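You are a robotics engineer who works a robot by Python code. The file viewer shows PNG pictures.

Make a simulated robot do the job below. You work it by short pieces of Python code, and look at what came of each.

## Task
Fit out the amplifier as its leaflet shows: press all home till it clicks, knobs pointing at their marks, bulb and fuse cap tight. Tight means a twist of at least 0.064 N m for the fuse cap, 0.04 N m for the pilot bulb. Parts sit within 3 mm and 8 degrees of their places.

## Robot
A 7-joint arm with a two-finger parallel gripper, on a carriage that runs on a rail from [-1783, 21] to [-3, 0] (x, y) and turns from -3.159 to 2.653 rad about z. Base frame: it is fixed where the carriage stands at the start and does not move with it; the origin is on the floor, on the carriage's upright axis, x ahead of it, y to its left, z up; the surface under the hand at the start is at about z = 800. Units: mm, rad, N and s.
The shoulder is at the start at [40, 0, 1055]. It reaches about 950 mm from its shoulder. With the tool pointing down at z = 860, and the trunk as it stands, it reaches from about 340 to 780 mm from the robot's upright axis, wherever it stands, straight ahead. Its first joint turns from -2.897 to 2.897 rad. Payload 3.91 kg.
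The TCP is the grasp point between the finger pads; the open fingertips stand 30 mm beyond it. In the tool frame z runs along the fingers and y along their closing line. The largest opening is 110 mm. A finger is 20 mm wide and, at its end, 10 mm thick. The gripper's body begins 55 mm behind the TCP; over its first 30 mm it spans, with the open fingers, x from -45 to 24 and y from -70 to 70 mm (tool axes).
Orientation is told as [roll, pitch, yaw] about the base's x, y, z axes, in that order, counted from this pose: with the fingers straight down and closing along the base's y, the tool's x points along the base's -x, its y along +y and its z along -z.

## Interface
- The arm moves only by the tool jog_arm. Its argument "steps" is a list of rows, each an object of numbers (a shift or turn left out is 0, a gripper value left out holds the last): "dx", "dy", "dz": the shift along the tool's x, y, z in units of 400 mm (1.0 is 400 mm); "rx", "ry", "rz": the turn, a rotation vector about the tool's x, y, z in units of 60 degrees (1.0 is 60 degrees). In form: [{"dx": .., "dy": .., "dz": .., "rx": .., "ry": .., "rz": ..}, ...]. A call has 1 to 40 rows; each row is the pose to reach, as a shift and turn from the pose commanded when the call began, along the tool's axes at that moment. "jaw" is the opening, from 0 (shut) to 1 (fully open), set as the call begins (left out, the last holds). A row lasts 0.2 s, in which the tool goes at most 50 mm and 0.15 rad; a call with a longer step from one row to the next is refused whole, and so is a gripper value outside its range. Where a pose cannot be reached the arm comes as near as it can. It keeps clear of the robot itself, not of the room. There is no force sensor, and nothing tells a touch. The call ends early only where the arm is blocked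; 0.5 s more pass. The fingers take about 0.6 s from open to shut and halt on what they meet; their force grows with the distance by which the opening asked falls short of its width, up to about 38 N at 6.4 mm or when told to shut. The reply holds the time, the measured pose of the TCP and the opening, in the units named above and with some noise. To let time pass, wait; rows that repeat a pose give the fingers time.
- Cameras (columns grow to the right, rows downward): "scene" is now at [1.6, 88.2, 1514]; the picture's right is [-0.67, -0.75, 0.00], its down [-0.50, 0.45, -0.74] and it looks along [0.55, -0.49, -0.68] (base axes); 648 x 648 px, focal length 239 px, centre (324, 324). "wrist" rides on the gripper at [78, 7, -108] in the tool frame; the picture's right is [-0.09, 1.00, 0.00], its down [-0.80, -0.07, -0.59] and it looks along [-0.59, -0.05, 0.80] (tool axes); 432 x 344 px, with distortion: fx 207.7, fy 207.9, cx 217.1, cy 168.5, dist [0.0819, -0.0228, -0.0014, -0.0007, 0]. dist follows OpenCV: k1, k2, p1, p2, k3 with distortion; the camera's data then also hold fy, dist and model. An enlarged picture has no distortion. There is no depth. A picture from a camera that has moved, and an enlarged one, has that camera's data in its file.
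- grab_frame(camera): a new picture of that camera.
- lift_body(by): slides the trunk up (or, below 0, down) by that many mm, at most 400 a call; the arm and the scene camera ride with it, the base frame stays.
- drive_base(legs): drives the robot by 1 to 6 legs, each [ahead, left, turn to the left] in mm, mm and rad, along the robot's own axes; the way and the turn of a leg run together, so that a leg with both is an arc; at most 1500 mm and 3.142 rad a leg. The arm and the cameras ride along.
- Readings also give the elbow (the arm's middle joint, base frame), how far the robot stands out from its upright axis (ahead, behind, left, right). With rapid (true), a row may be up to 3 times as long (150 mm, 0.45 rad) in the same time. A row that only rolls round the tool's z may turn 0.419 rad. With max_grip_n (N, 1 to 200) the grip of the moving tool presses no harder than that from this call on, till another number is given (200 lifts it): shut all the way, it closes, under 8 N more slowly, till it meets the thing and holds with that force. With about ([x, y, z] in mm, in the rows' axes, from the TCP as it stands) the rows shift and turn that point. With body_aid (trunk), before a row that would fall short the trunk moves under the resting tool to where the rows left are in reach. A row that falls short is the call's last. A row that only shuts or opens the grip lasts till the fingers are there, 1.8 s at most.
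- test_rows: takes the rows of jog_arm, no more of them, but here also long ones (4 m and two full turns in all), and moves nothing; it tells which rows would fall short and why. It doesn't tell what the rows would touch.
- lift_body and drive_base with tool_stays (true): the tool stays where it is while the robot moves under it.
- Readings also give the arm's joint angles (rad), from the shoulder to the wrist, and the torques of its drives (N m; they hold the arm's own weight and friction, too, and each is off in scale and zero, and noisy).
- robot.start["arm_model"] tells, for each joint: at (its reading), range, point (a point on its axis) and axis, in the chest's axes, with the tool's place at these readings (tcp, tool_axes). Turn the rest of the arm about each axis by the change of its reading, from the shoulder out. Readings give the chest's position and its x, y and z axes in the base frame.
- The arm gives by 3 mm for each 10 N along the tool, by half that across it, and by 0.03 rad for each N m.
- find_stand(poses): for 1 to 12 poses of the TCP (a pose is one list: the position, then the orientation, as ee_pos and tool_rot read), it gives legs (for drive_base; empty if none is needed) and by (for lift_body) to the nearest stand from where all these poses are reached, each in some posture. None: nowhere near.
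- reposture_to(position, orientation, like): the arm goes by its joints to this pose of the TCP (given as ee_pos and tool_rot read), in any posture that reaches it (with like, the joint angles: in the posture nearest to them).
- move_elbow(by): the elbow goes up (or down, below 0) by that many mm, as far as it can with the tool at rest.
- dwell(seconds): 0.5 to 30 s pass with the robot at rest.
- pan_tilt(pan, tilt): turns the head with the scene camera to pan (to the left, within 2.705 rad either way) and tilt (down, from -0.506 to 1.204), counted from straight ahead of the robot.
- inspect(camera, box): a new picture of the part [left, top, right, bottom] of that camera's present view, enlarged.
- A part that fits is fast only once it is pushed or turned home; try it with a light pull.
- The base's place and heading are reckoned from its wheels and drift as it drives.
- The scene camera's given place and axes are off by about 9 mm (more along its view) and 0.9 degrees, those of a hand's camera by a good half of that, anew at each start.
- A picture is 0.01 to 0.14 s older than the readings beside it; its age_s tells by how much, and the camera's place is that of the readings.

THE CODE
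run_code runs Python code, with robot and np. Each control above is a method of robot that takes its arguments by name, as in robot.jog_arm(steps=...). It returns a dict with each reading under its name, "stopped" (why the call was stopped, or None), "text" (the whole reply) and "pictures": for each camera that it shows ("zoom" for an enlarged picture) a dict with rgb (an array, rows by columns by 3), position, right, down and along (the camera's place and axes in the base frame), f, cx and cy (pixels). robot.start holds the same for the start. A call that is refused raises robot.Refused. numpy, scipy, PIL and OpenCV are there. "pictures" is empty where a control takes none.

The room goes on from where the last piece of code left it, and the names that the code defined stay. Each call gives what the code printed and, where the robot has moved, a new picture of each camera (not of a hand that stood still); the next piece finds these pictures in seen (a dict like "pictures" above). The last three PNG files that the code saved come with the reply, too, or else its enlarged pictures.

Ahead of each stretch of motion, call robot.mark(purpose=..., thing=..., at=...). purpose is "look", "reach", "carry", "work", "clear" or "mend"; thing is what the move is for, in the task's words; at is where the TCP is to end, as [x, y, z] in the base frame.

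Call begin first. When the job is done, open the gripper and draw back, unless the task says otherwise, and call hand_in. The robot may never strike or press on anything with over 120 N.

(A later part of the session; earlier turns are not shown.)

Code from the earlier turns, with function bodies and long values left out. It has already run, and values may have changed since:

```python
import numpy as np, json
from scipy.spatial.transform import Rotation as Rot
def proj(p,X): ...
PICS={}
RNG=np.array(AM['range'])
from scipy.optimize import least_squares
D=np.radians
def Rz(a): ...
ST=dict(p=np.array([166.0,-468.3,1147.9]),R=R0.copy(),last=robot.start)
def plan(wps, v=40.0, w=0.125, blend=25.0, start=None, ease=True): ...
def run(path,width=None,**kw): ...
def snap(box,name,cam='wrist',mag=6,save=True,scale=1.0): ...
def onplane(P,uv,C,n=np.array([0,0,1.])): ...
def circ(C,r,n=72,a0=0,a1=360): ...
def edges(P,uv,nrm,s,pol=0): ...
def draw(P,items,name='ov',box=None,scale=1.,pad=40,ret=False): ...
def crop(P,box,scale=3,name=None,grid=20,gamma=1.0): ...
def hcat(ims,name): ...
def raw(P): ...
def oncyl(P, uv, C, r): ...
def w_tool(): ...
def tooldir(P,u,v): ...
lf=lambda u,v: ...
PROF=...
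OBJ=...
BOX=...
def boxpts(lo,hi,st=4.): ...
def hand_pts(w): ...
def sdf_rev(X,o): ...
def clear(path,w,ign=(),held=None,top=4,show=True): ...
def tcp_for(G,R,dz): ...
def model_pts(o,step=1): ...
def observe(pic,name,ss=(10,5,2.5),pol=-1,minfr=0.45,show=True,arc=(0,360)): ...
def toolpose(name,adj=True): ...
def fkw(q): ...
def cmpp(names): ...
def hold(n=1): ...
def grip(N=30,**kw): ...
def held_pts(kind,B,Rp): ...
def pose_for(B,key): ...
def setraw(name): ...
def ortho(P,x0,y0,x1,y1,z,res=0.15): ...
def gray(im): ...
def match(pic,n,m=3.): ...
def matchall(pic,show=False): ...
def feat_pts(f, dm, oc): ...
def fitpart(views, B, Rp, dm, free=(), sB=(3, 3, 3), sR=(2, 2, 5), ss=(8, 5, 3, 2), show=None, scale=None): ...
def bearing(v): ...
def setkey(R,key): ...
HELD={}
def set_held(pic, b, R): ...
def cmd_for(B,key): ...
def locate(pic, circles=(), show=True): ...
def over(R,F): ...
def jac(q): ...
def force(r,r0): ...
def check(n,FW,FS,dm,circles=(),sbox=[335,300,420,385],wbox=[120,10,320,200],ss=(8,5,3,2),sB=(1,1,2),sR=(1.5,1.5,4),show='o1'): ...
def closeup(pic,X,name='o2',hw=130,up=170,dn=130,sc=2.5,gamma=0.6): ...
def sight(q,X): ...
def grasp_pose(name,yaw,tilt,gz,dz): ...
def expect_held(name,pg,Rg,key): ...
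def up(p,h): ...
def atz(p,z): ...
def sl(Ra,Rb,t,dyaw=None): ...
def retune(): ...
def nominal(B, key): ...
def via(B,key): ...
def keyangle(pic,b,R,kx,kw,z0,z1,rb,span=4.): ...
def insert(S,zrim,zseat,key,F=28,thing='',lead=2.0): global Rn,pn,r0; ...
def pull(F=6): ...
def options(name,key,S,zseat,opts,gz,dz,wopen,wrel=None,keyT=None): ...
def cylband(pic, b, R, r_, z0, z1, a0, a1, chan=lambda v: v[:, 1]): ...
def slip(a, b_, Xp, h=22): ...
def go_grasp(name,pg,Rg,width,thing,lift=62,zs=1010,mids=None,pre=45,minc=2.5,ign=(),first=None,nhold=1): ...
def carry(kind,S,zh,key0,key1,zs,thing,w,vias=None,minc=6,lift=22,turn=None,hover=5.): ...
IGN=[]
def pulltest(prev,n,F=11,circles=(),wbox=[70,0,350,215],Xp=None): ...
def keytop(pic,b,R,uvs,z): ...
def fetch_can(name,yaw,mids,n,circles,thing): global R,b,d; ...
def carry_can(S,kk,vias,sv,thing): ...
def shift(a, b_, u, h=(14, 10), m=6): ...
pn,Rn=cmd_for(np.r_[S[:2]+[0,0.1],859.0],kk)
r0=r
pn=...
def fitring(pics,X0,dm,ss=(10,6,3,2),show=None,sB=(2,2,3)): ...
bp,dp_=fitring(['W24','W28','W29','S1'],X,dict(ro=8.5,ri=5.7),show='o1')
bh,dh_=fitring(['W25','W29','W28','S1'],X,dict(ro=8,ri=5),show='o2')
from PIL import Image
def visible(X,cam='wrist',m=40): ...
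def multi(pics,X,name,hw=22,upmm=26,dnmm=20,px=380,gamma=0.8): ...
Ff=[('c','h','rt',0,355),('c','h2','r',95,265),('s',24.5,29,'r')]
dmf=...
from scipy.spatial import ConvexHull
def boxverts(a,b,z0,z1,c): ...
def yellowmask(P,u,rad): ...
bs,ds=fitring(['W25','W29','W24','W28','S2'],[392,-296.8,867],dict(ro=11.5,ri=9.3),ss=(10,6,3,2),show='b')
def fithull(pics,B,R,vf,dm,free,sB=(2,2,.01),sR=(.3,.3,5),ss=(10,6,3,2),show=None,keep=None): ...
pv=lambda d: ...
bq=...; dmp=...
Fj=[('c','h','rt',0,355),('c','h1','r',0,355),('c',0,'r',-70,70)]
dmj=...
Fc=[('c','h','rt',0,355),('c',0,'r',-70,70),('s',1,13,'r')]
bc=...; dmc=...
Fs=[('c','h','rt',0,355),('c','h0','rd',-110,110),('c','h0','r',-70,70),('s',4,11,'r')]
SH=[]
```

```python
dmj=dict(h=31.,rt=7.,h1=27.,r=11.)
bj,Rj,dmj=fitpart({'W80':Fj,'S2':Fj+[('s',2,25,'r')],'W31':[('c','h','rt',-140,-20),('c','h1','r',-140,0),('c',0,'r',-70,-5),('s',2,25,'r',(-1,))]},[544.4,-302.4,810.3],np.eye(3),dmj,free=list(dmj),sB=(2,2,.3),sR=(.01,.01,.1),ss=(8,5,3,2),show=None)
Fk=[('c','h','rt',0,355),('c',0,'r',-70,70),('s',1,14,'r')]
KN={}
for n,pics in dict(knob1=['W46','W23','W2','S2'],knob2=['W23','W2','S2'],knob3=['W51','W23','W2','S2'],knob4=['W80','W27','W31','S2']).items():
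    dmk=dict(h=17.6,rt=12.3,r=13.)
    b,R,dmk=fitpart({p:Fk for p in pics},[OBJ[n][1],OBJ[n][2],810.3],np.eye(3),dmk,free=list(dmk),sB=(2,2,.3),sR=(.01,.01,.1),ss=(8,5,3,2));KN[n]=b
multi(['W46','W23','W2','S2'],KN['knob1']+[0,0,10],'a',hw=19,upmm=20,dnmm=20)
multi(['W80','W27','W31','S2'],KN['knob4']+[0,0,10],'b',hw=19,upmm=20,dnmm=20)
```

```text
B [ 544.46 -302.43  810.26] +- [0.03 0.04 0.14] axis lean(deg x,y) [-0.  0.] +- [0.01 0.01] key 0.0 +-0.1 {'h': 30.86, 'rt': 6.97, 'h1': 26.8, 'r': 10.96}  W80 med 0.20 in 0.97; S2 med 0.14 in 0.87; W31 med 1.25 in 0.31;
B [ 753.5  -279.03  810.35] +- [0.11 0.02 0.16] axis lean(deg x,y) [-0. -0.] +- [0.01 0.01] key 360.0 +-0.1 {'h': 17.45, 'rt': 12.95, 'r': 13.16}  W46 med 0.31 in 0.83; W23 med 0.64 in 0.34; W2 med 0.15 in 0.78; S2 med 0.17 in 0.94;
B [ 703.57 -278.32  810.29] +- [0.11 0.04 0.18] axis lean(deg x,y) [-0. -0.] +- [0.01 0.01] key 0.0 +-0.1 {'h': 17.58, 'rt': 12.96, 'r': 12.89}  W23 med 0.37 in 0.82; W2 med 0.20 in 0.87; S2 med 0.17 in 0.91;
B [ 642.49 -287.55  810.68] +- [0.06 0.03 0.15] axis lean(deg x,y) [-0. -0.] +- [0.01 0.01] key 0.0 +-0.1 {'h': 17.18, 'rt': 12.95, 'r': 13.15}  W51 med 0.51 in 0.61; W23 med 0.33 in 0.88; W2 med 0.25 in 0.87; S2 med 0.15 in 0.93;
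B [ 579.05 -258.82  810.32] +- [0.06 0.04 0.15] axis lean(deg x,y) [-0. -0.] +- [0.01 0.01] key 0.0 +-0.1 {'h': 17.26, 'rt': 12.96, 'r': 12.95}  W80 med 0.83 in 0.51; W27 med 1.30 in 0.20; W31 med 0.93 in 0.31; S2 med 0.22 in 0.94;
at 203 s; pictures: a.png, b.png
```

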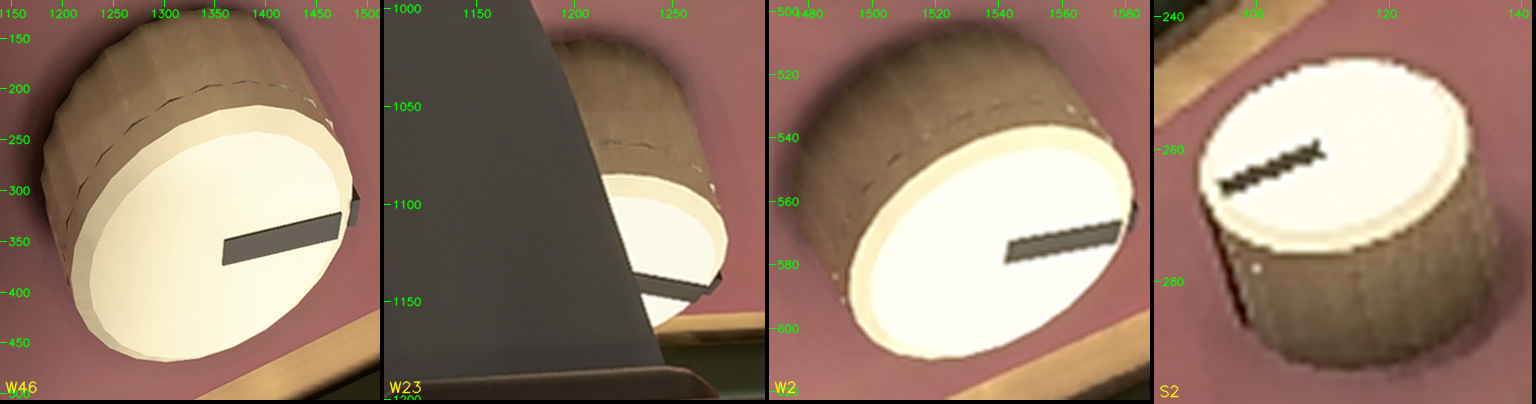

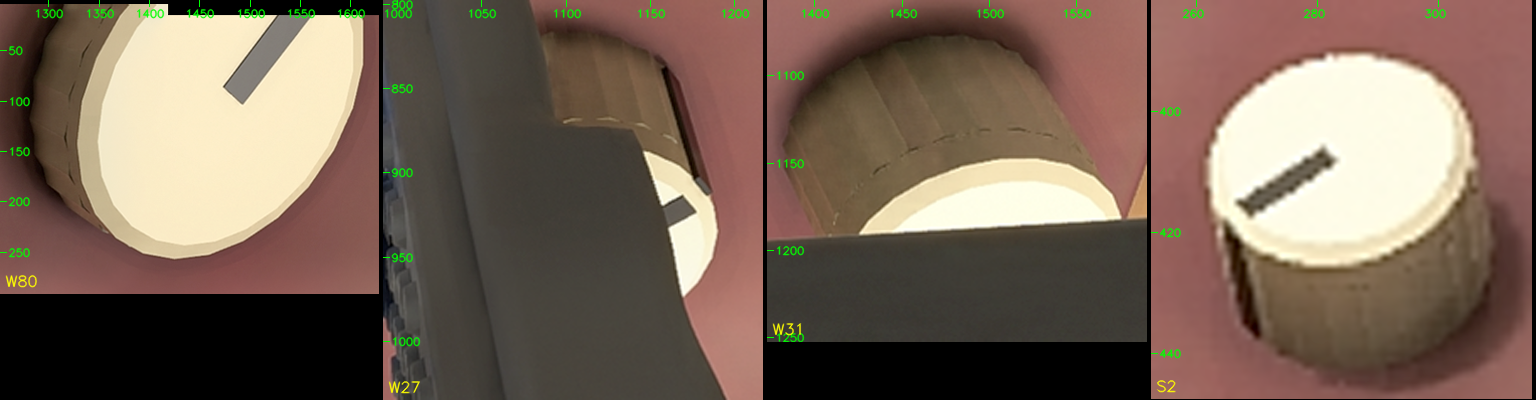

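```python
ZT=810.3;ZD=857.75
PROF.update(fuse=[(0,3.16),(32,3.16)],bulb=[(0,4.5),(11,4.5),(15,5.75),(20,5.75),(24,3)],jewel=[(0,11),(27,11),(31,7)],fcap=[(0,9.5),(17,9.5)],plug=[(0,11),(11,11),(12,13.5),(28,13.5)],knob=[(0,13.2),(17.5,13.2),(19,11.5)],
 holder=[(0,8),(20,8)],pilot=[(0,8.5),(9,8.5)],sock=[(0,11.5),(8,11.5)],shaft=[(0,7),(3,7),(3.1,3),(16,3)],ringf=[(0,8),(12,8)],ringb=[(0,9),(6,9)],ringp=[(0,15.5),(6,15.5)])
OBJ.update(fuse=('fuse',577.1,-389.62,ZT+0.2),bulb=('bulb',527.32,-388.95,ZT),plug=('plug',571.47,-441.64,ZT),jewel=('jewel',bj[0],bj[1],ZT),fcap=('fcap',bc[0],bc[1],ZT),
 holder=('holder',bh[0],bh[1],ZD),pilot=('pilot',bp[0],bp[1],ZD),sock=('sock',bs[0],bs[1],ZD),ringf=('ringf',577.15,-389.65,ZT),ringb=('ringb',527.4,-389.1,ZT),ringp=('ringp',571.47,-441.64,ZT))
for n in KN: OBJ[n]=('knob',KN[n][0],KN[n][1],ZT)
for i,b in enumerate(SH): OBJ['shaft%d'%i]=('shaft',b[0],b[1],ZD)
BOX['mat']=[(470,-556,800),(787,-233,ZT)]
print(IGN,RNG)
for yw,tl,turn in [(-25,0,50),(-25,8,50),(-35,0,35),(-10,0,50),(-35,0,70)]:
    options('fuse',0,bh,ZD,[(yw,tl)],27,25,39,16,keyT=turn)
for yw,turn in [(75,50),(80,50),(70,50)]:
    options('bulb',0,bp,ZD,[(yw,0)],17.5,23.5,26,24,keyT=turn)
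Image.new('RGB',(8,8)).save('x.png')
```

```text
[] [[-2.86  2.86]
 [-1.47  2.06]
 [-2.57  2.57]
 [ 0.03  2.57]
 [-2.86  2.86]
 [-2.01  2.01]
 [-3.    3.  ]]
(-25, 0) -> yaw 25 err 0.000 margin 0.41 j4 1.17 q [-0.39  0.53  0.08  1.9  -0.06  0.71 -0.95] sight 22 | pick [(8.6, 'f', 'plug'), (14.4, 'f', 'ringf')] | place [(1.3, 'f', 'holder'), (20.6, 'f', 'sock')]
(-25, 8) -> yaw 25 err 0.000 margin 0.40 j4 1.34 q [-0.24  0.51  0.18  1.96  0.05  0.61 -1.1 ] sight 21 | pick [(8.4, 'f', 'plug'), (14.4, 'f', 'ringf')] | place [(0.7, 'f', 'holder'), (20.0, 'f', 'amp')]
(-35, 0) -> yaw 0 err 0.000 margin 0.41 j4 1.17 q [-0.47  0.53 -0.02  1.9   0.02  0.71 -0.58] sight 22 | pick [(9.8, 'f', 'plug'), (14.5, 'f', 'ringf')] | place [(1.3, 'f', 'holder'), (21.4, 'f', 'amp')]
(-10, 0) -> yaw 40 err 0.000 margin 0.39 j4 1.17 q [-0.33  0.54  0.15  1.9  -0.11  0.71 -1.17] sight 22 | pick [(10.1, 'f', 'plug'), (14.3, 'f', 'ringf')] | place [(1.3, 'f', 'holder'), (17.6, 'f', 'sock')]
(-35, 0) -> yaw 35 err 0.000 margin 0.41 j4 1.17 q [-0.36  0.54  0.11  1.9  -0.09  0.71 -1.11] sight 22 | pick [(9.8, 'f', 'plug'), (14.5, 'f', 'ringf')] | place [(1.3, 'f', 'holder'), (18.5, 'f', 'sock')]
(75, 0) -> yaw 125 err 0.000 margin 0.35 j4 1.39 q [ 0.11  0.49  0.54  2.13 -0.42  0.62 -2.47] sight 11 | pick [(5.7, 'f', 'ringb'), (10.6, 'f', 'mat')] | place [(3.5, 'f', 'pilot'), (7.4, 'f', 'sock')]
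(80, 0) -> yaw 130 err 0.000 margin 0.35 j4 1.39 q [ 0.13  0.49  0.56  2.13 -0.44  0.63 -2.54] sight 11 | pick [(5.7, 'f', 'ringb'), (10.6, 'f', 'mat')] | place [(3.4, 'f', 'pilot'), (8.5, 'f', 'sock')]
(70, 0) -> yaw 120 err 0.000 margin 0.35 j4 1.39 q [ 0.09  0.48  0.51  2.13 -0.4   0.62 -2.4 ] sight 11 | pick [(5.6, 'f', 'ringb'), (10.6, 'f', 'mat')] | place [(3.5, 'f', 'pilot'), (6.6, 'f', 'sock')]
at 203 s; pictures: x.png
```

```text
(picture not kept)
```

```python
pg,Rg=grasp_pose('fuse',-35,0,27.5,25.5)
p0,Rc=ST['p'].copy(),ST['R'].copy()
mids=[(np.array([330,-362,996.]),sl(Rc,Rg,0.3)),(np.array([470,-372,990.]),sl(Rc,Rg,0.7)),(np.array([560,-386,945.]),sl(Rc,Rg,0.97))]
r=go_grasp('fuse',pg,Rg,39,'fuse',lift=50,mids=mids,pre=35,minc=2.5,ign=[('fingers','can3')])
snap([70,0,350,215],'W91',save=False);locate('W91',['ringA','ringB','ringC','ringD','ringE','ringO1','ringO2','ringS1'])
b,R,d=fitpart({'W91':Ff},[577.1,-389.62,810.8],np.eye(3),dmf,sB=(1,1,1),sR=(.1,.1,.1),ss=(12,8,5,3,2),show='o1')
pw,Rw=toolpose('W91');print('in tool',Rw.T@(b-pw))
```

```text
rows 17 q end [-0.54  0.99 -0.17  1.17  0.17  1.   -0.05] max err 0.0001 margin [2.29 1.07 2.07 0.33 2.63 0.94 2.63]
every row is in reach
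clear [((9.6, 0), ('fingers', 'sv2')), ((9.8, 16), ('fingers', 'plug')), ((10.6, 0), ('fingers', 'can2')), ((12.3, 0), ('fingers', 'can1'))]
t 206.6 stopped None pos [ 576.9 -390.1  863.4] pos-cmd [ 0.   -1.38  0.3 ] rot-cmd(deg) [-0.1  -0.14 -0.01] width 39.5
  q [-0.538, 0.99, -0.168, 1.169, 0.168, 0.993, -0.052] tau [0.02, -25.71, -0.87, -7.32, -0.03, -0.17, -0.1]
W91 3 marks, rms mm 0.02 dp [ 0.35 -0.32  0.88 -0.33 -0.41 -0.14] true-cmd [ 0.29 -0.98  1.15] [-0.13 -0.19  0.01]
B [ 576.96 -389.65  810.53] +- [0.33 0.29 0.7 ] axis lean(deg x,y) [-0. -0.] +- [0.1 0.1] key 360.0 +-0.1 {}  W91 med 0.19 in 0.74;
in tool [ 0.44 -0.09 53.71]
at 207 s; pictures: scene, wrist, o1.png
```

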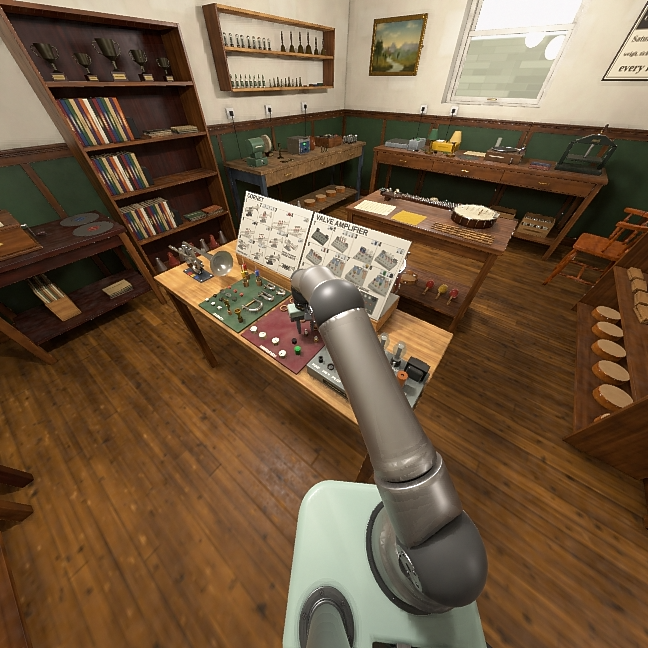

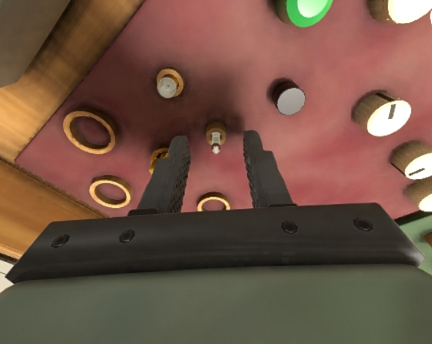

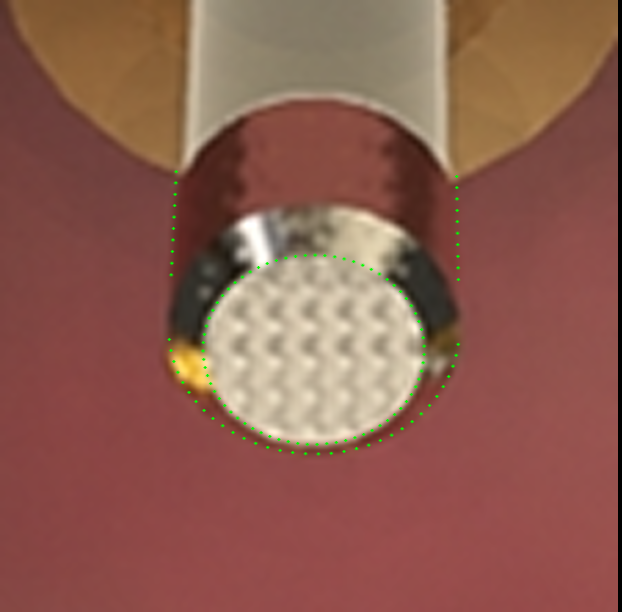

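```python
r=grip(20)
snap([70,0,350,215],'W92',save=False);locate('W92',['ringA','ringB','ringC','ringD','ringE','ringO1','ringO2','ringS1'])
crop(PICS['W92'],[650,620,1080,1050],2,'o2',grid=50)
b,R,d=fitpart({'W92':Ff},[577.1,-389.62,810.8],np.eye(3),dmf,sB=(1,1,.3),sR=(.1,.1,.1),ss=(12,8,5,3,2),show='o1')
pw,Rw=toolpose('W92');print('in tool',Rw.T@(b-pw))
```

```text
t 208.8 stopped None pos [ 577.  -390.   863.6] pos-cmd [ 0.1  -1.28  0.5 ] rot-cmd(deg) [-0.1  -0.14 -0.01] width 5.1
  q [-0.538, 0.988, -0.168, 1.169, 0.168, 0.993, -0.052] tau [0.14, -25.64, -1.18, -7.37, -0.01, -0.1, -0.05]
W92 2 marks, rms mm 0.01 dp [-0.12 -0.17  0.12 -0.07  0.05 -0.2 ] true-cmd [-0.05 -0.82  1.  ] [-0.13 -0.2   0.01]
B [ 576.53 -389.76  810.75] +- [0.16 0.14 0.29] axis lean(deg x,y) [0. 0.] +- [0.1 0.1] key 360.0 +-0.1 {}  W92 med 1.14 in 0.43;
in tool [ 0.36 -0.37 53.34]
at 209 s; pictures: scene, wrist, o2.png, o1.png
```

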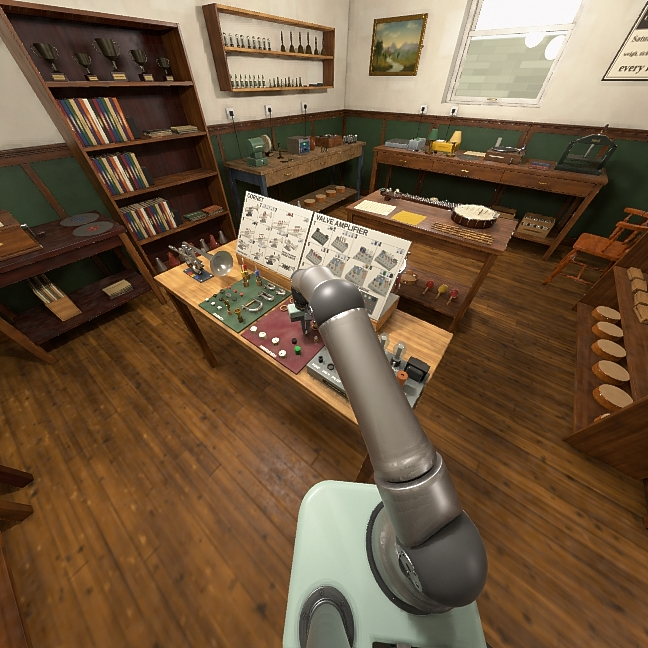

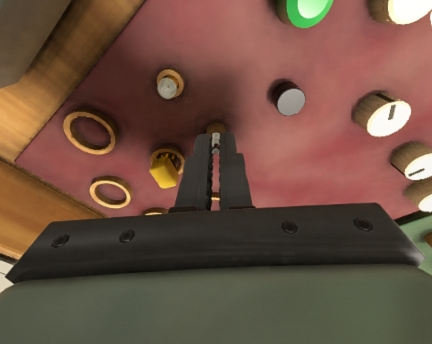

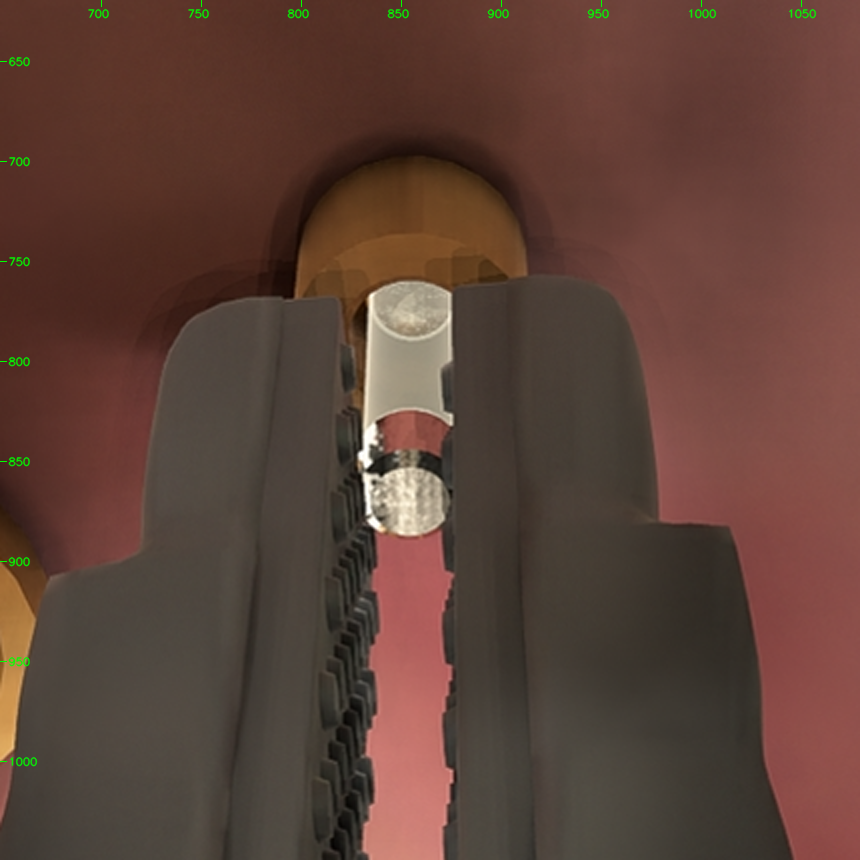

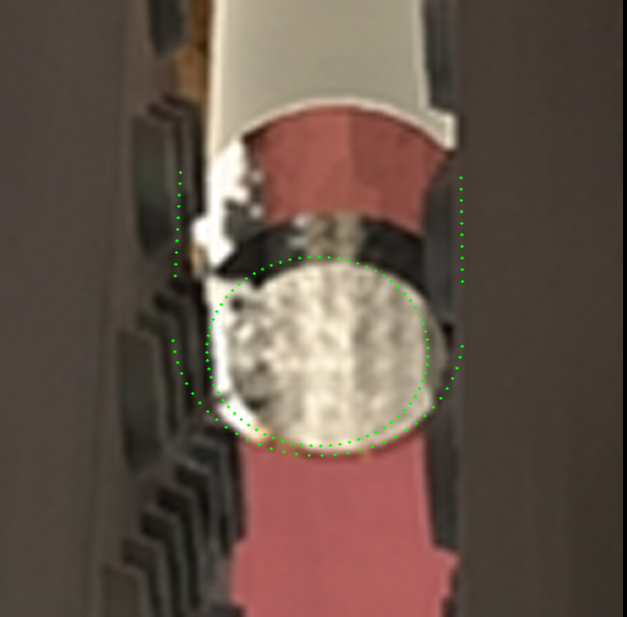

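```python
pw,Rw=toolpose('W92');set_held('W92',pw+Rw@np.array([0.4,-0.05,53.5]),np.eye(3))
IGN=[('held','fuse'),('held','ringf'),('fingers','fuse'),('held','holder')]
r=carry('fuse',bh,bh[2],0,45,895,'fuse',6,vias=[([562,-379,862],0.15),([505,-338,895],0.6),([442,-301,899],0.97)],lift=24,hover=4.)
snap([70,0,350,215],'W93',save=False);locate('W93');snap([295,330,350,385],'S93',cam='scene',save=False);locate('S93')
pw,Rw=toolpose('W93');X=pw+Rw@HELD['B'];print(X,X-bh)
multi(['W93','S93'],X+[0,0,8],'o1',hw=16,upmm=22,dnmm=24,px=600,gamma=.7)
```

```text
rows 10 q end [-0.45  0.49 -0.01  1.89  0.01  0.76 -0.75] max err 0.0001 margin [2.32 1.08 2.4  0.68 2.7  0.99 2.25]
every row is in reach
clear [((15.7, 0), ('fingers', 'ringf')), ((23.6, 0), ('fingers', 'plug')), ((26.8, 9), ('fingers', 'holder')), ((27.9, 0), ('fingers', 'mat'))]
t 211.2 stopped None pos [ 431.8 -297.5  933.9] pos-cmd [-1.98 -1.14 -1.02] rot-cmd(deg) [-0.37  0.07  0.02] width 5.1
  q [-0.469, 0.485, -0.026, 1.894, 0.012, 0.756, -0.752] tau [0.29, -17.61, 0.01, -6.83, -0.01, -0.05, 0.02]
W93 2 marks, rms mm 0.02 dp [ 0.2   0.06  0.15  0.01 -0.18 -0.08] true-cmd [-1.15 -0.92 -0.34] [-0.42  0.04 -0.01]
S93 14 marks, rms mm 0.02 dp [-0.12  0.08  0.13 -0.02  0.02  0.07] 
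[ 432.42 -297.75  881.09] [-1.39 -0.42  3.27]
at 211 s; pictures: scene, wrist, o1.png
```

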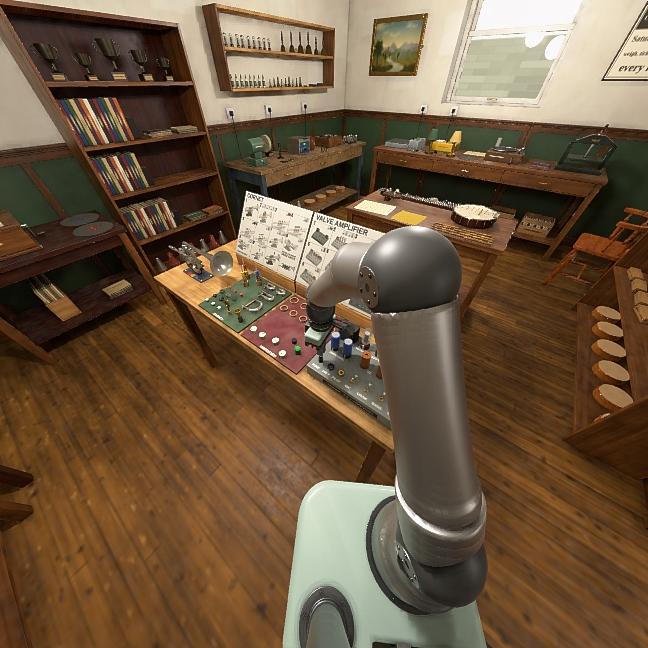

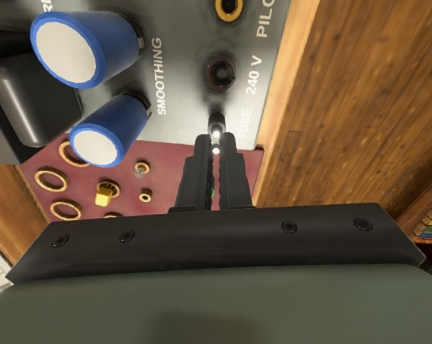

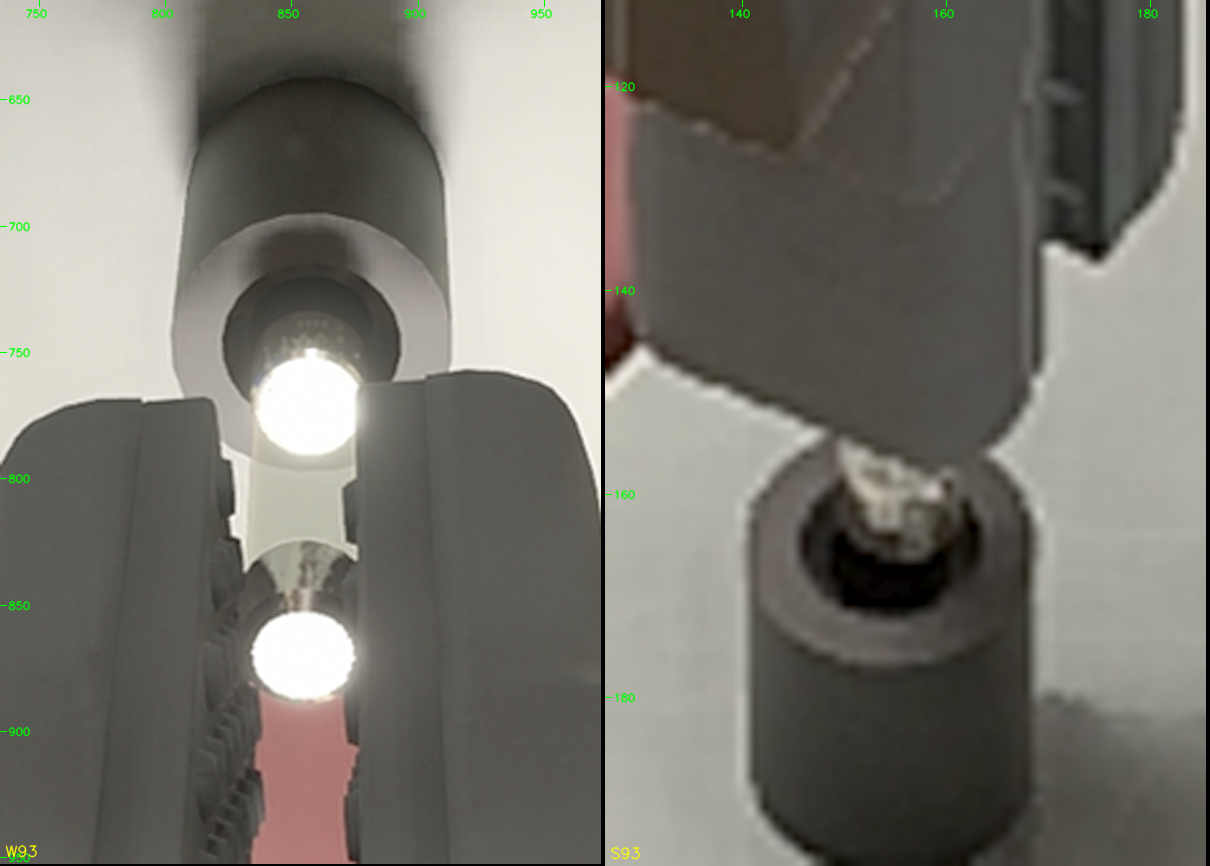

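```python
Ff2=[('c','h','rt',0,355),('c',6.0,'r2',0,355),('c',26.,'r',-50,50)]
dmf['r2']=2.9
print(fitring(['W93'],bh,dict(ro=7.95,ri=5.05),ss=(5,3,2),sB=(1,1,.01)))
b,R,d=fitpart({'W93':Ff2,'S93':[('c',0.8,'r',-70,70)]},X,Rw@HELD['R'],dmf,free=['r2'],sB=(1,1,.5),sR=(.5,.5,.1),ss=(5,3,2),show='o1');print(b-bh)
```

```text
B [ 433.82 -297.36  877.82] +- [0.04 0.04 0.01] axis lean(deg x,y) [-0.  0.] +- [0.01 0.01] key 0.0 +-1.0 {'ro': 7.96, 'ri': 5.05}  W93 med 0.18 in 0.73;
(array([ 433.82, -297.36,  877.82]), {'ro': np.float64(7.964135370062401), 'ri': np.float64(5.054870155997011)})
B [ 432.87 -297.49  881.16] +- [0.21 0.06 0.42] axis lean(deg x,y) [-0.37  0.16] +- [0.14 0.16] key 45.0 +-0.1 {'r2': 2.91}  W93 med 0.24 in 0.79; S93 med 1.50 in 0.36;
[-0.94 -0.15  3.34]
at 211 s; pictures: o1.png
```

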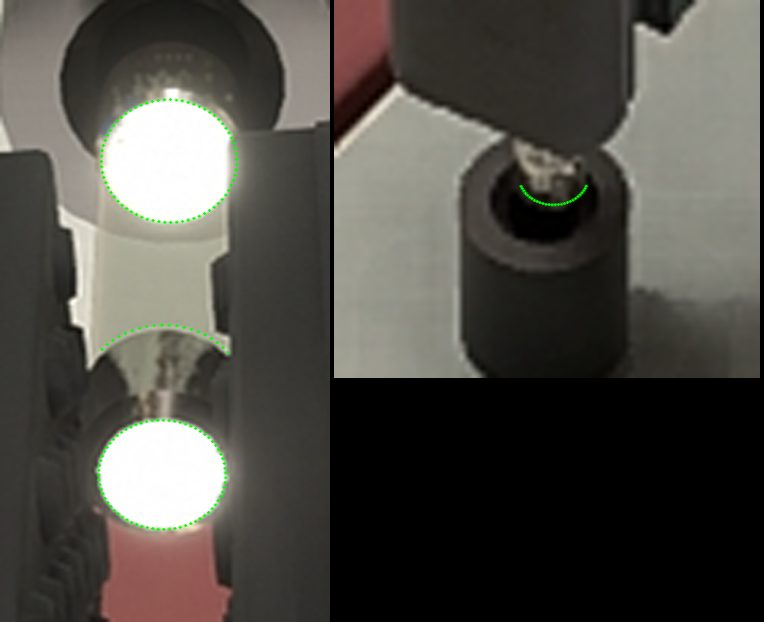

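```python
Rm=Rot.from_rotvec(D(np.array([-0.25,-0.15,0]))).as_matrix()@Rz(D(45))
set_held('W93',np.array([432.75,-297.55,881.15]),Rm)
r=insert(bh,bh[2],ZD,45,F=10,thing='fuse',lead=1.2)
snap([70,0,350,215],'W94',save=False);locate('W94');snap([295,330,350,385],'S94',cam='scene',save=False);locate('S94')
pw,Rw=toolpose('W94');X=pw+Rw@HELD['B'];print(X,X-bh)
slip('W93','W94',[0,0,32])
multi(['W94','S94'],bh+[0,0,4],'o1',hw=16,upmm=22,dnmm=24,px=600,gamma=.7)
```

```text
t 213.0 stopped None pos [ 434.8 -297.5  911.6] pos-cmd [-0.19 -1.12  3.08] rot-cmd(deg) [-0.17 -0.   -0.04] width 5.1
  q [-0.463, 0.532, -0.017, 1.892, 0.019, 0.717, -0.756] tau [-0.9, -13.91, 1.56, -5.6, 0.47, -0.89, -0.06]
  force on tool about [-4.6 -0.5  9.2] dtau [-1.19  3.7   1.55  1.23  0.48 -0.84 -0.08]
W94 2 marks, rms mm 0.02 dp [ 0.15 -0.35 -0.2  -0.09 -0.1  -0.48] true-cmd [ 0.08 -0.95  3.28] [-0.13 -0.02 -0.08]
S94 11 marks, rms mm 0.02 dp [-0.03  0.01  0.03  0.    0.04  0.12] 
[ 435.11 -297.09  858.37] [  1.29   0.25 -19.45]
slip W93 W94 [0.   3.11] ncc 0.64
at 213 s; pictures: scene, wrist, o1.png
```

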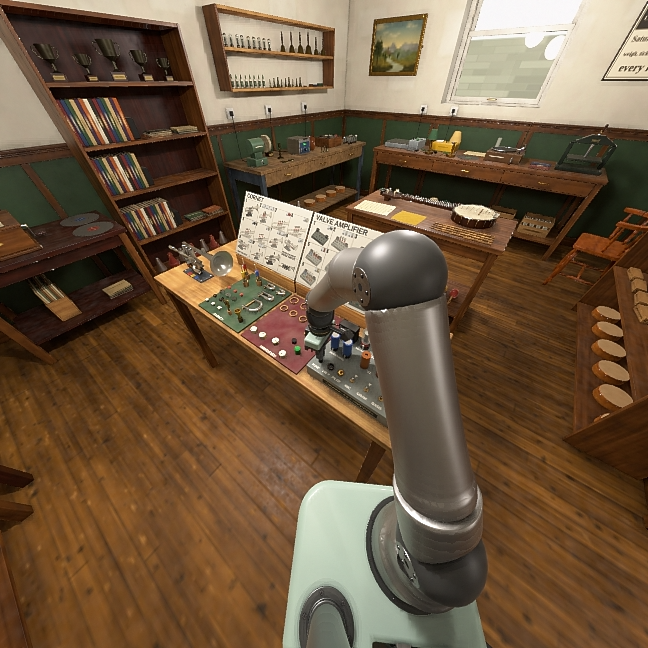

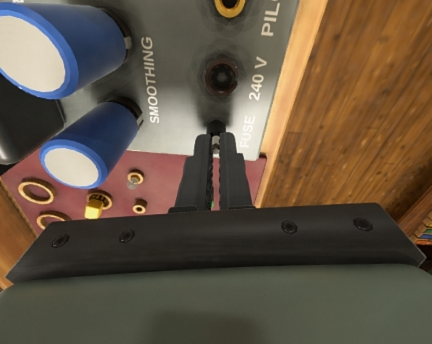

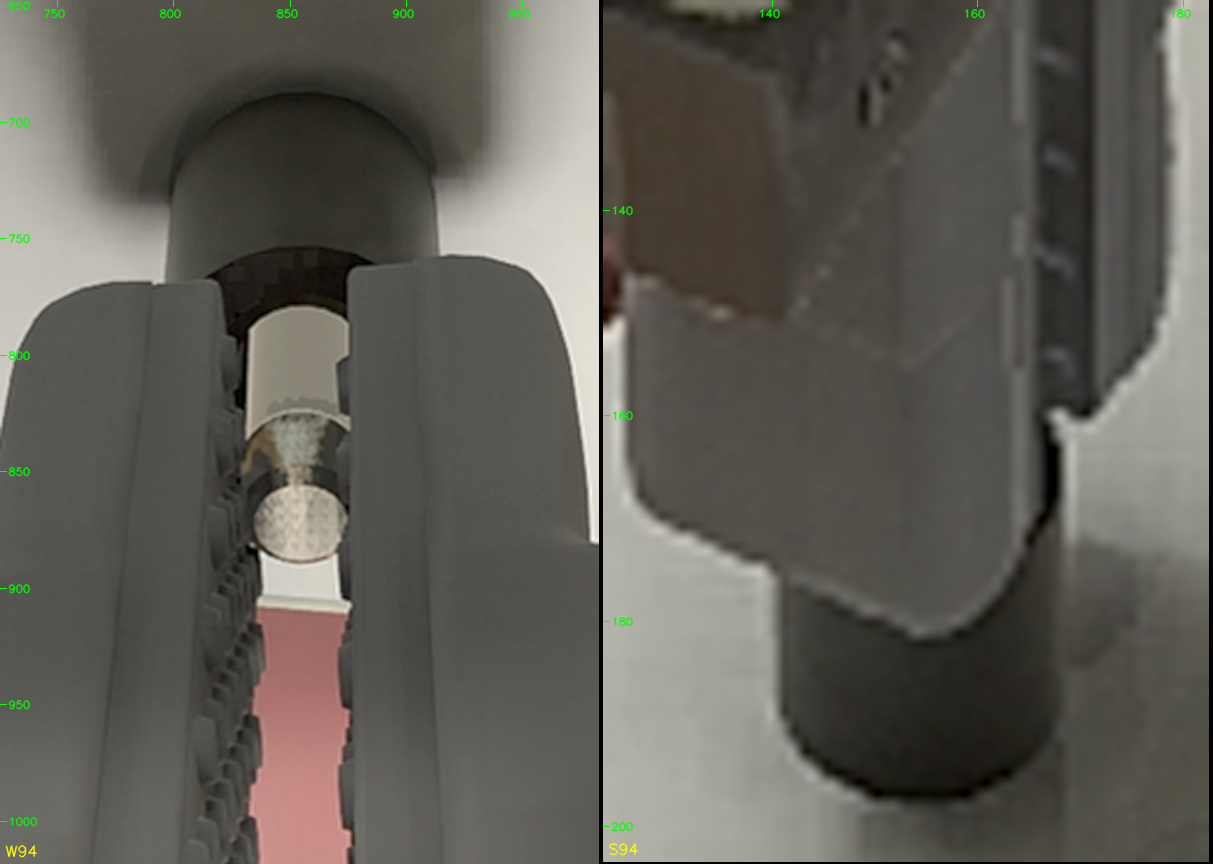

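```python
print(fitring(['W94'],bh,dict(ro=7.95,ri=5.05),ss=(3,2),sB=(1,1,.01)))
Ff3=[('c','h','rt',0,355),('c',26.,'r',-50,50)]
b,R,d=fitpart({'W94':Ff3},[bh[0]+.3,bh[1],858.2],np.eye(3),dmf,sB=(.5,.5,1.5),sR=(.3,.3,.1),ss=(8,5,3,2),show='o1');print(b-bh, b+R[:,2]*32-bh)
b93,R93,d=fitpart({'W93':Ff3},[432.75,-297.55,881.15],np.eye(3),dmf,sB=(.5,.5,.01),sR=(.01,.01,.1),ss=(8,5,3,2))
for k,bb_,RR in(('W93',b93,R93),('W94',b,R)):
    print(k,proj(PICS[k],bb_+RR[:,2]*dmf['h'])-[PICS[k]['cx'],PICS[k]['cy']])
```

```text
B [ 433.78 -297.26  877.82] +- [0.06 0.09 0.01] axis lean(deg x,y) [ 0. -0.] +- [0.01 0.01] key 0.0 +-1.0 {'ro': 7.98, 'ri': 5.12}  W94 med 0.73 in 0.31;
(array([ 433.78, -297.26,  877.82]), {'ro': np.float64(7.980338875054872), 'ri': np.float64(5.123826601125522)})
B [ 434.45 -297.27  859.89] +- [0.37 0.16 0.65] axis lean(deg x,y) [0.13 0.02] +- [0.28 0.28] key 360.0 +-0.1 {}  W94 med 0.26 in 0.88;
[  0.63   0.07 -17.93] [ 0.7   0.08 14.07]
B [ 432.67 -297.41  881.15] +- [0.05 0.04 0.01] axis lean(deg x,y) [-0.  0.] +- [0.01 0.01] key 0.0 +-0.1 {}  W93 med 0.34 in 0.76;
W93 [[  -6.64 -104.83]]
W94 [[  -6.43 -102.09]]
at 213 s; pictures: o1.png
```

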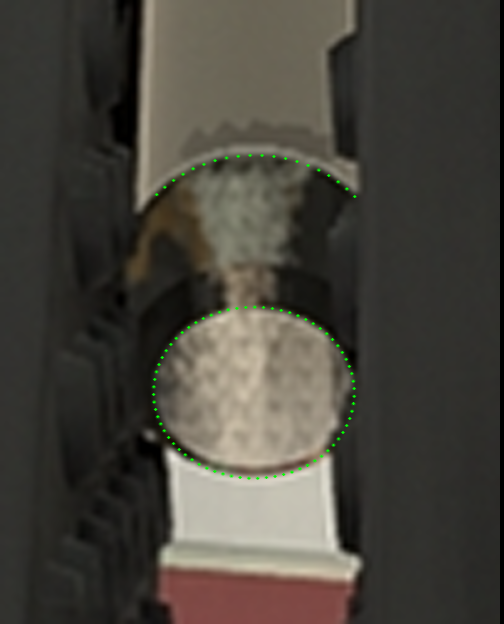

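```python
ims=[]
for k in ['W25','W26','W24']:
    P=PICS[k];Q=dict(P);Q['rgb']=(255*np.clip(P['rgb']/110.,0,1)**0.7).astype(np.uint8)
    u=proj(P,bh)[0]
    ims.append(draw(Q,[circ([bh[0],bh[1],ZD],3.55,24),circ([bh[0],bh[1],ZD+4],3.55,24)],box=[u[0]-60,0,u[0]+60,u[1]+70],scale=4.5,ret=True))
hcat(ims,'o1')
```

```text
at 213 s; pictures: o1.png
```

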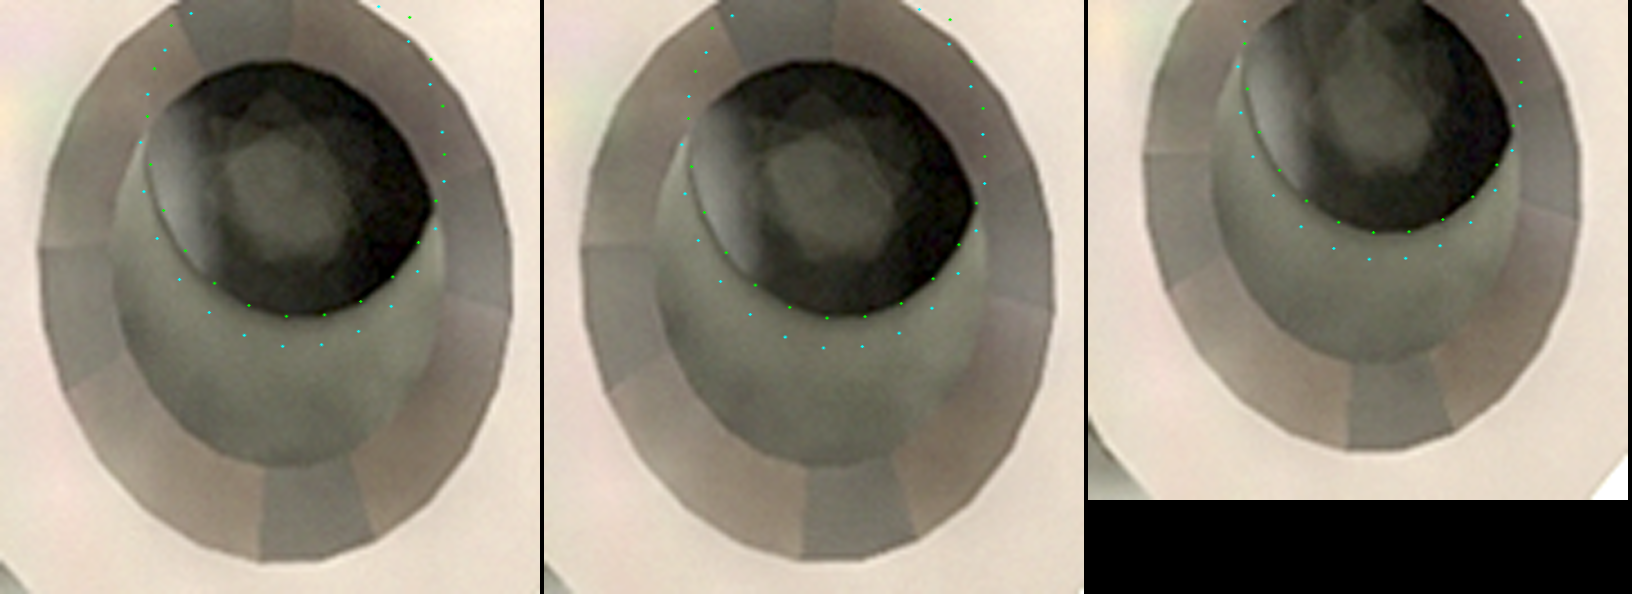

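```python
pn=pn+[-1.3,-0.25,0]
r=run(plan([(pn+over(Rn,8),Rn,3),(pn+over(Rn,16),Rn,3)]));force(r,r0)
snap([70,0,350,215],'W95',save=False);locate('W95',['pilot']);snap([295,330,350,385],'S95',cam='scene',save=False);locate('S95')
pw,Rw=toolpose('W95');X=pw+Rw@HELD['B'];print(X,X-bh)
print(fitring(['W95'],bh,dict(ro=7.95,ri=5.05),ss=(3,2),sB=(1,1,.01)))
b,R,d=fitpart({'W95':Ff3},[bh[0],bh[1],858.2],np.eye(3),dmf,sB=(.3,.3,1.5),sR=(.2,.2,.1),ss=(8,5,3,2));print(b-bh, b+R[:,2]*32-bh)
print(proj(PICS['W95'],b+R[:,2]*dmf['h'])-[PICS['W95']['cx'],PICS['W95']['cy']])
multi(['W95','S95'],bh+[0,0,4],'o1',hw=16,upmm=22,dnmm=24,px=600,gamma=.7)
```

```text
t 214.1 stopped None pos [ 434.5 -297.6  911.5] pos-cmd [ 0.81 -0.98  4.78] rot-cmd(deg) [-0.14 -0.17  0.02] width 5.1
  q [-0.457, 0.531, -0.014, 1.895, 0.021, 0.712, -0.761] tau [-0.54, -12.1, 0.43, -3.09, 0.11, -0.2, -0.05]
  force on tool about [-0.7 -1.  12.1] dtau [-0.83  5.51  0.42  3.74  0.12 -0.15 -0.07]
W95 3 marks, rms mm 0.00 dp [ 0.08 -0.12 -0.05 -0.03 -0.04 -0.14] true-cmd [ 1.13 -0.87  5.03] [-0.13 -0.26 -0.01]
S95 11 marks, rms mm 0.02 dp [ 0.01  0.09  0.04  0.06 -0.09  0.24] 
[ 435.09 -297.24  858.32] [  1.27   0.09 -19.5 ]
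B [ 433.9  -297.36  877.82] +- [0.06 0.1  0.01] axis lean(deg x,y) [0. 0.] +- [0.01 0.01] key 360.0 +-1.0 {'ro': 8.0, 'ri': 4.53}  W95 med 0.84 in 0.34;
(array([ 433.9 , -297.36,  877.82]), {'ro': np.float64(8.001926793052588), 'ri': np.float64(4.534522478312682)})
B [ 434.02 -297.43  860.35] +- [0.26 0.11 0.47] axis lean(deg x,y) [ 0.05 -0.02] +- [0.19 0.19] key 0.0 +-0.1 {}  W95 med 0.16 in 0.86;
[  0.21  -0.09 -17.47] [ 0.23 -0.11 14.53]
[[  -6.47 -102.04]]
at 214 s; pictures: scene, wrist, o1.png
```

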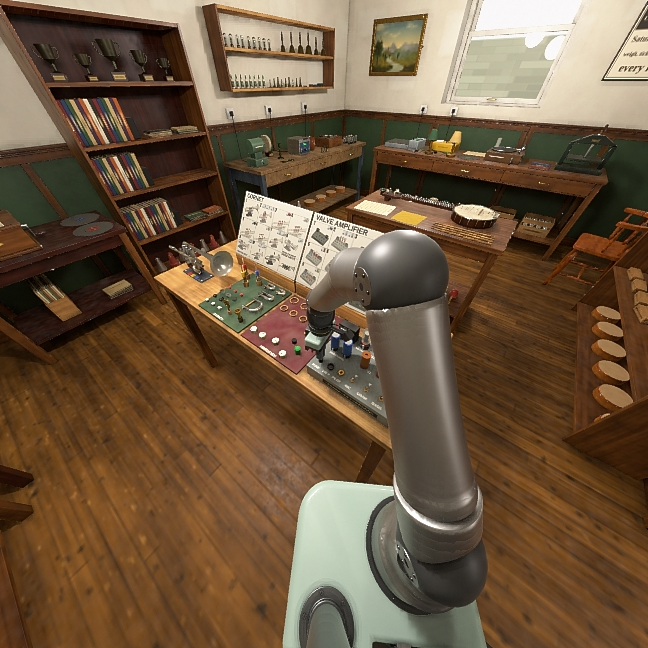

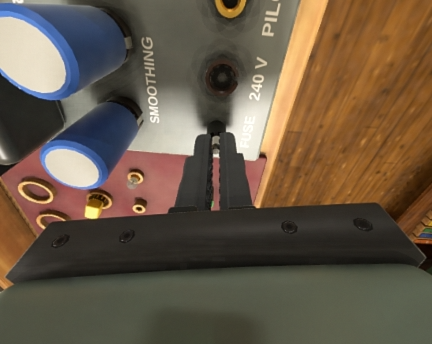

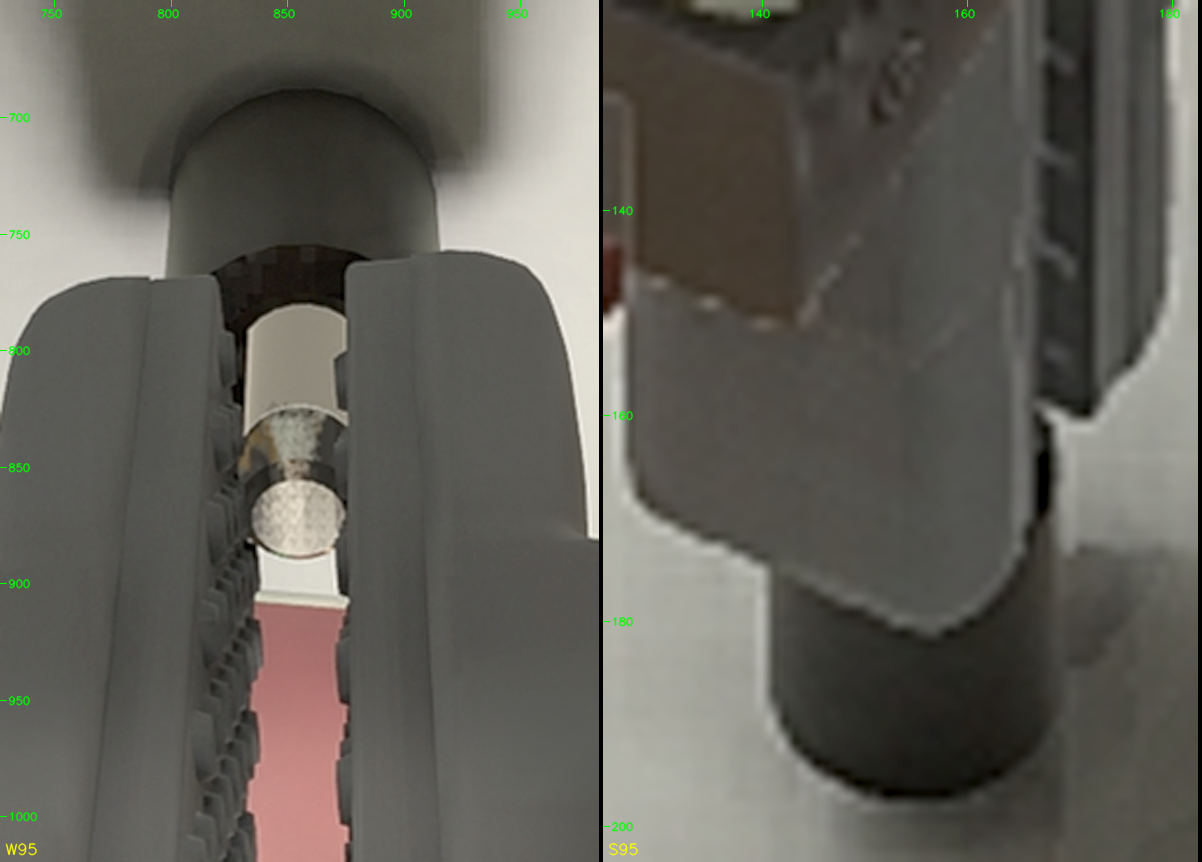

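```python
pa,_=toolpose('W95');pull(5)
snap([70,0,350,215],'W96',save=False);locate('W96',['pilot'])
pw,Rw=toolpose('W96');X=pw+Rw@HELD['B'];print('rose',pw-pa,X,X-bh)
b,R,d=fitpart({'W96':Ff3},[bh[0],bh[1],859],np.eye(3),dmf,sB=(.3,.3,1.5),sR=(.2,.2,.1),ss=(8,5,3,2));print(b-bh, b+R[:,2]*32-bh)
print(proj(PICS['W96'],b+R[:,2]*dmf['h'])-[PICS['W96']['cx'],PICS['W96']['cy']])
multi(['W95','W96'],bh+[0,0,4],'o1',hw=12,upmm=16,dnmm=16,px=600,gamma=.6)
```

```text
t 215.2 stopped None pos [ 433.9 -296.8  913.5] pos-cmd [ 0.22 -0.16  0.48] rot-cmd(deg) [-0.03 -0.1  -0.09] width 5.1
  q [-0.457, 0.527, -0.014, 1.894, 0.021, 0.719, -0.759] tau [-0.23, -18.03, -0.12, -6.92, -0.08, 0.01, 0.01]
  force on tool about [ 0.1 -0.4 -0.9] dtau [-0.52 -0.42 -0.13 -0.09 -0.07  0.06 -0.01]
W96 3 marks, rms mm 0.15 dp [ 0.08  0.16  0.43 -0.07  0.02 -0.67] true-cmd [ 0.22 -0.06  1.22] [-0.03 -0.13 -0.11]
rose [-0.92  0.79  2.48] [ 434.05 -296.36  860.8 ] [  0.24   0.98 -17.02]
B [ 433.83 -297.11  859.63] +- [0.28 0.12 0.5 ] axis lean(deg x,y) [0.01 0.06] +- [0.19 0.2 ] key 360.0 +-0.1 {}  W96 med 1.13 in 0.43;
[  0.02   0.23 -18.19] [ 0.02  0.26 13.81]
[[ -10.73 -111.11]]
at 215 s; pictures: scene, wrist, o1.png
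```

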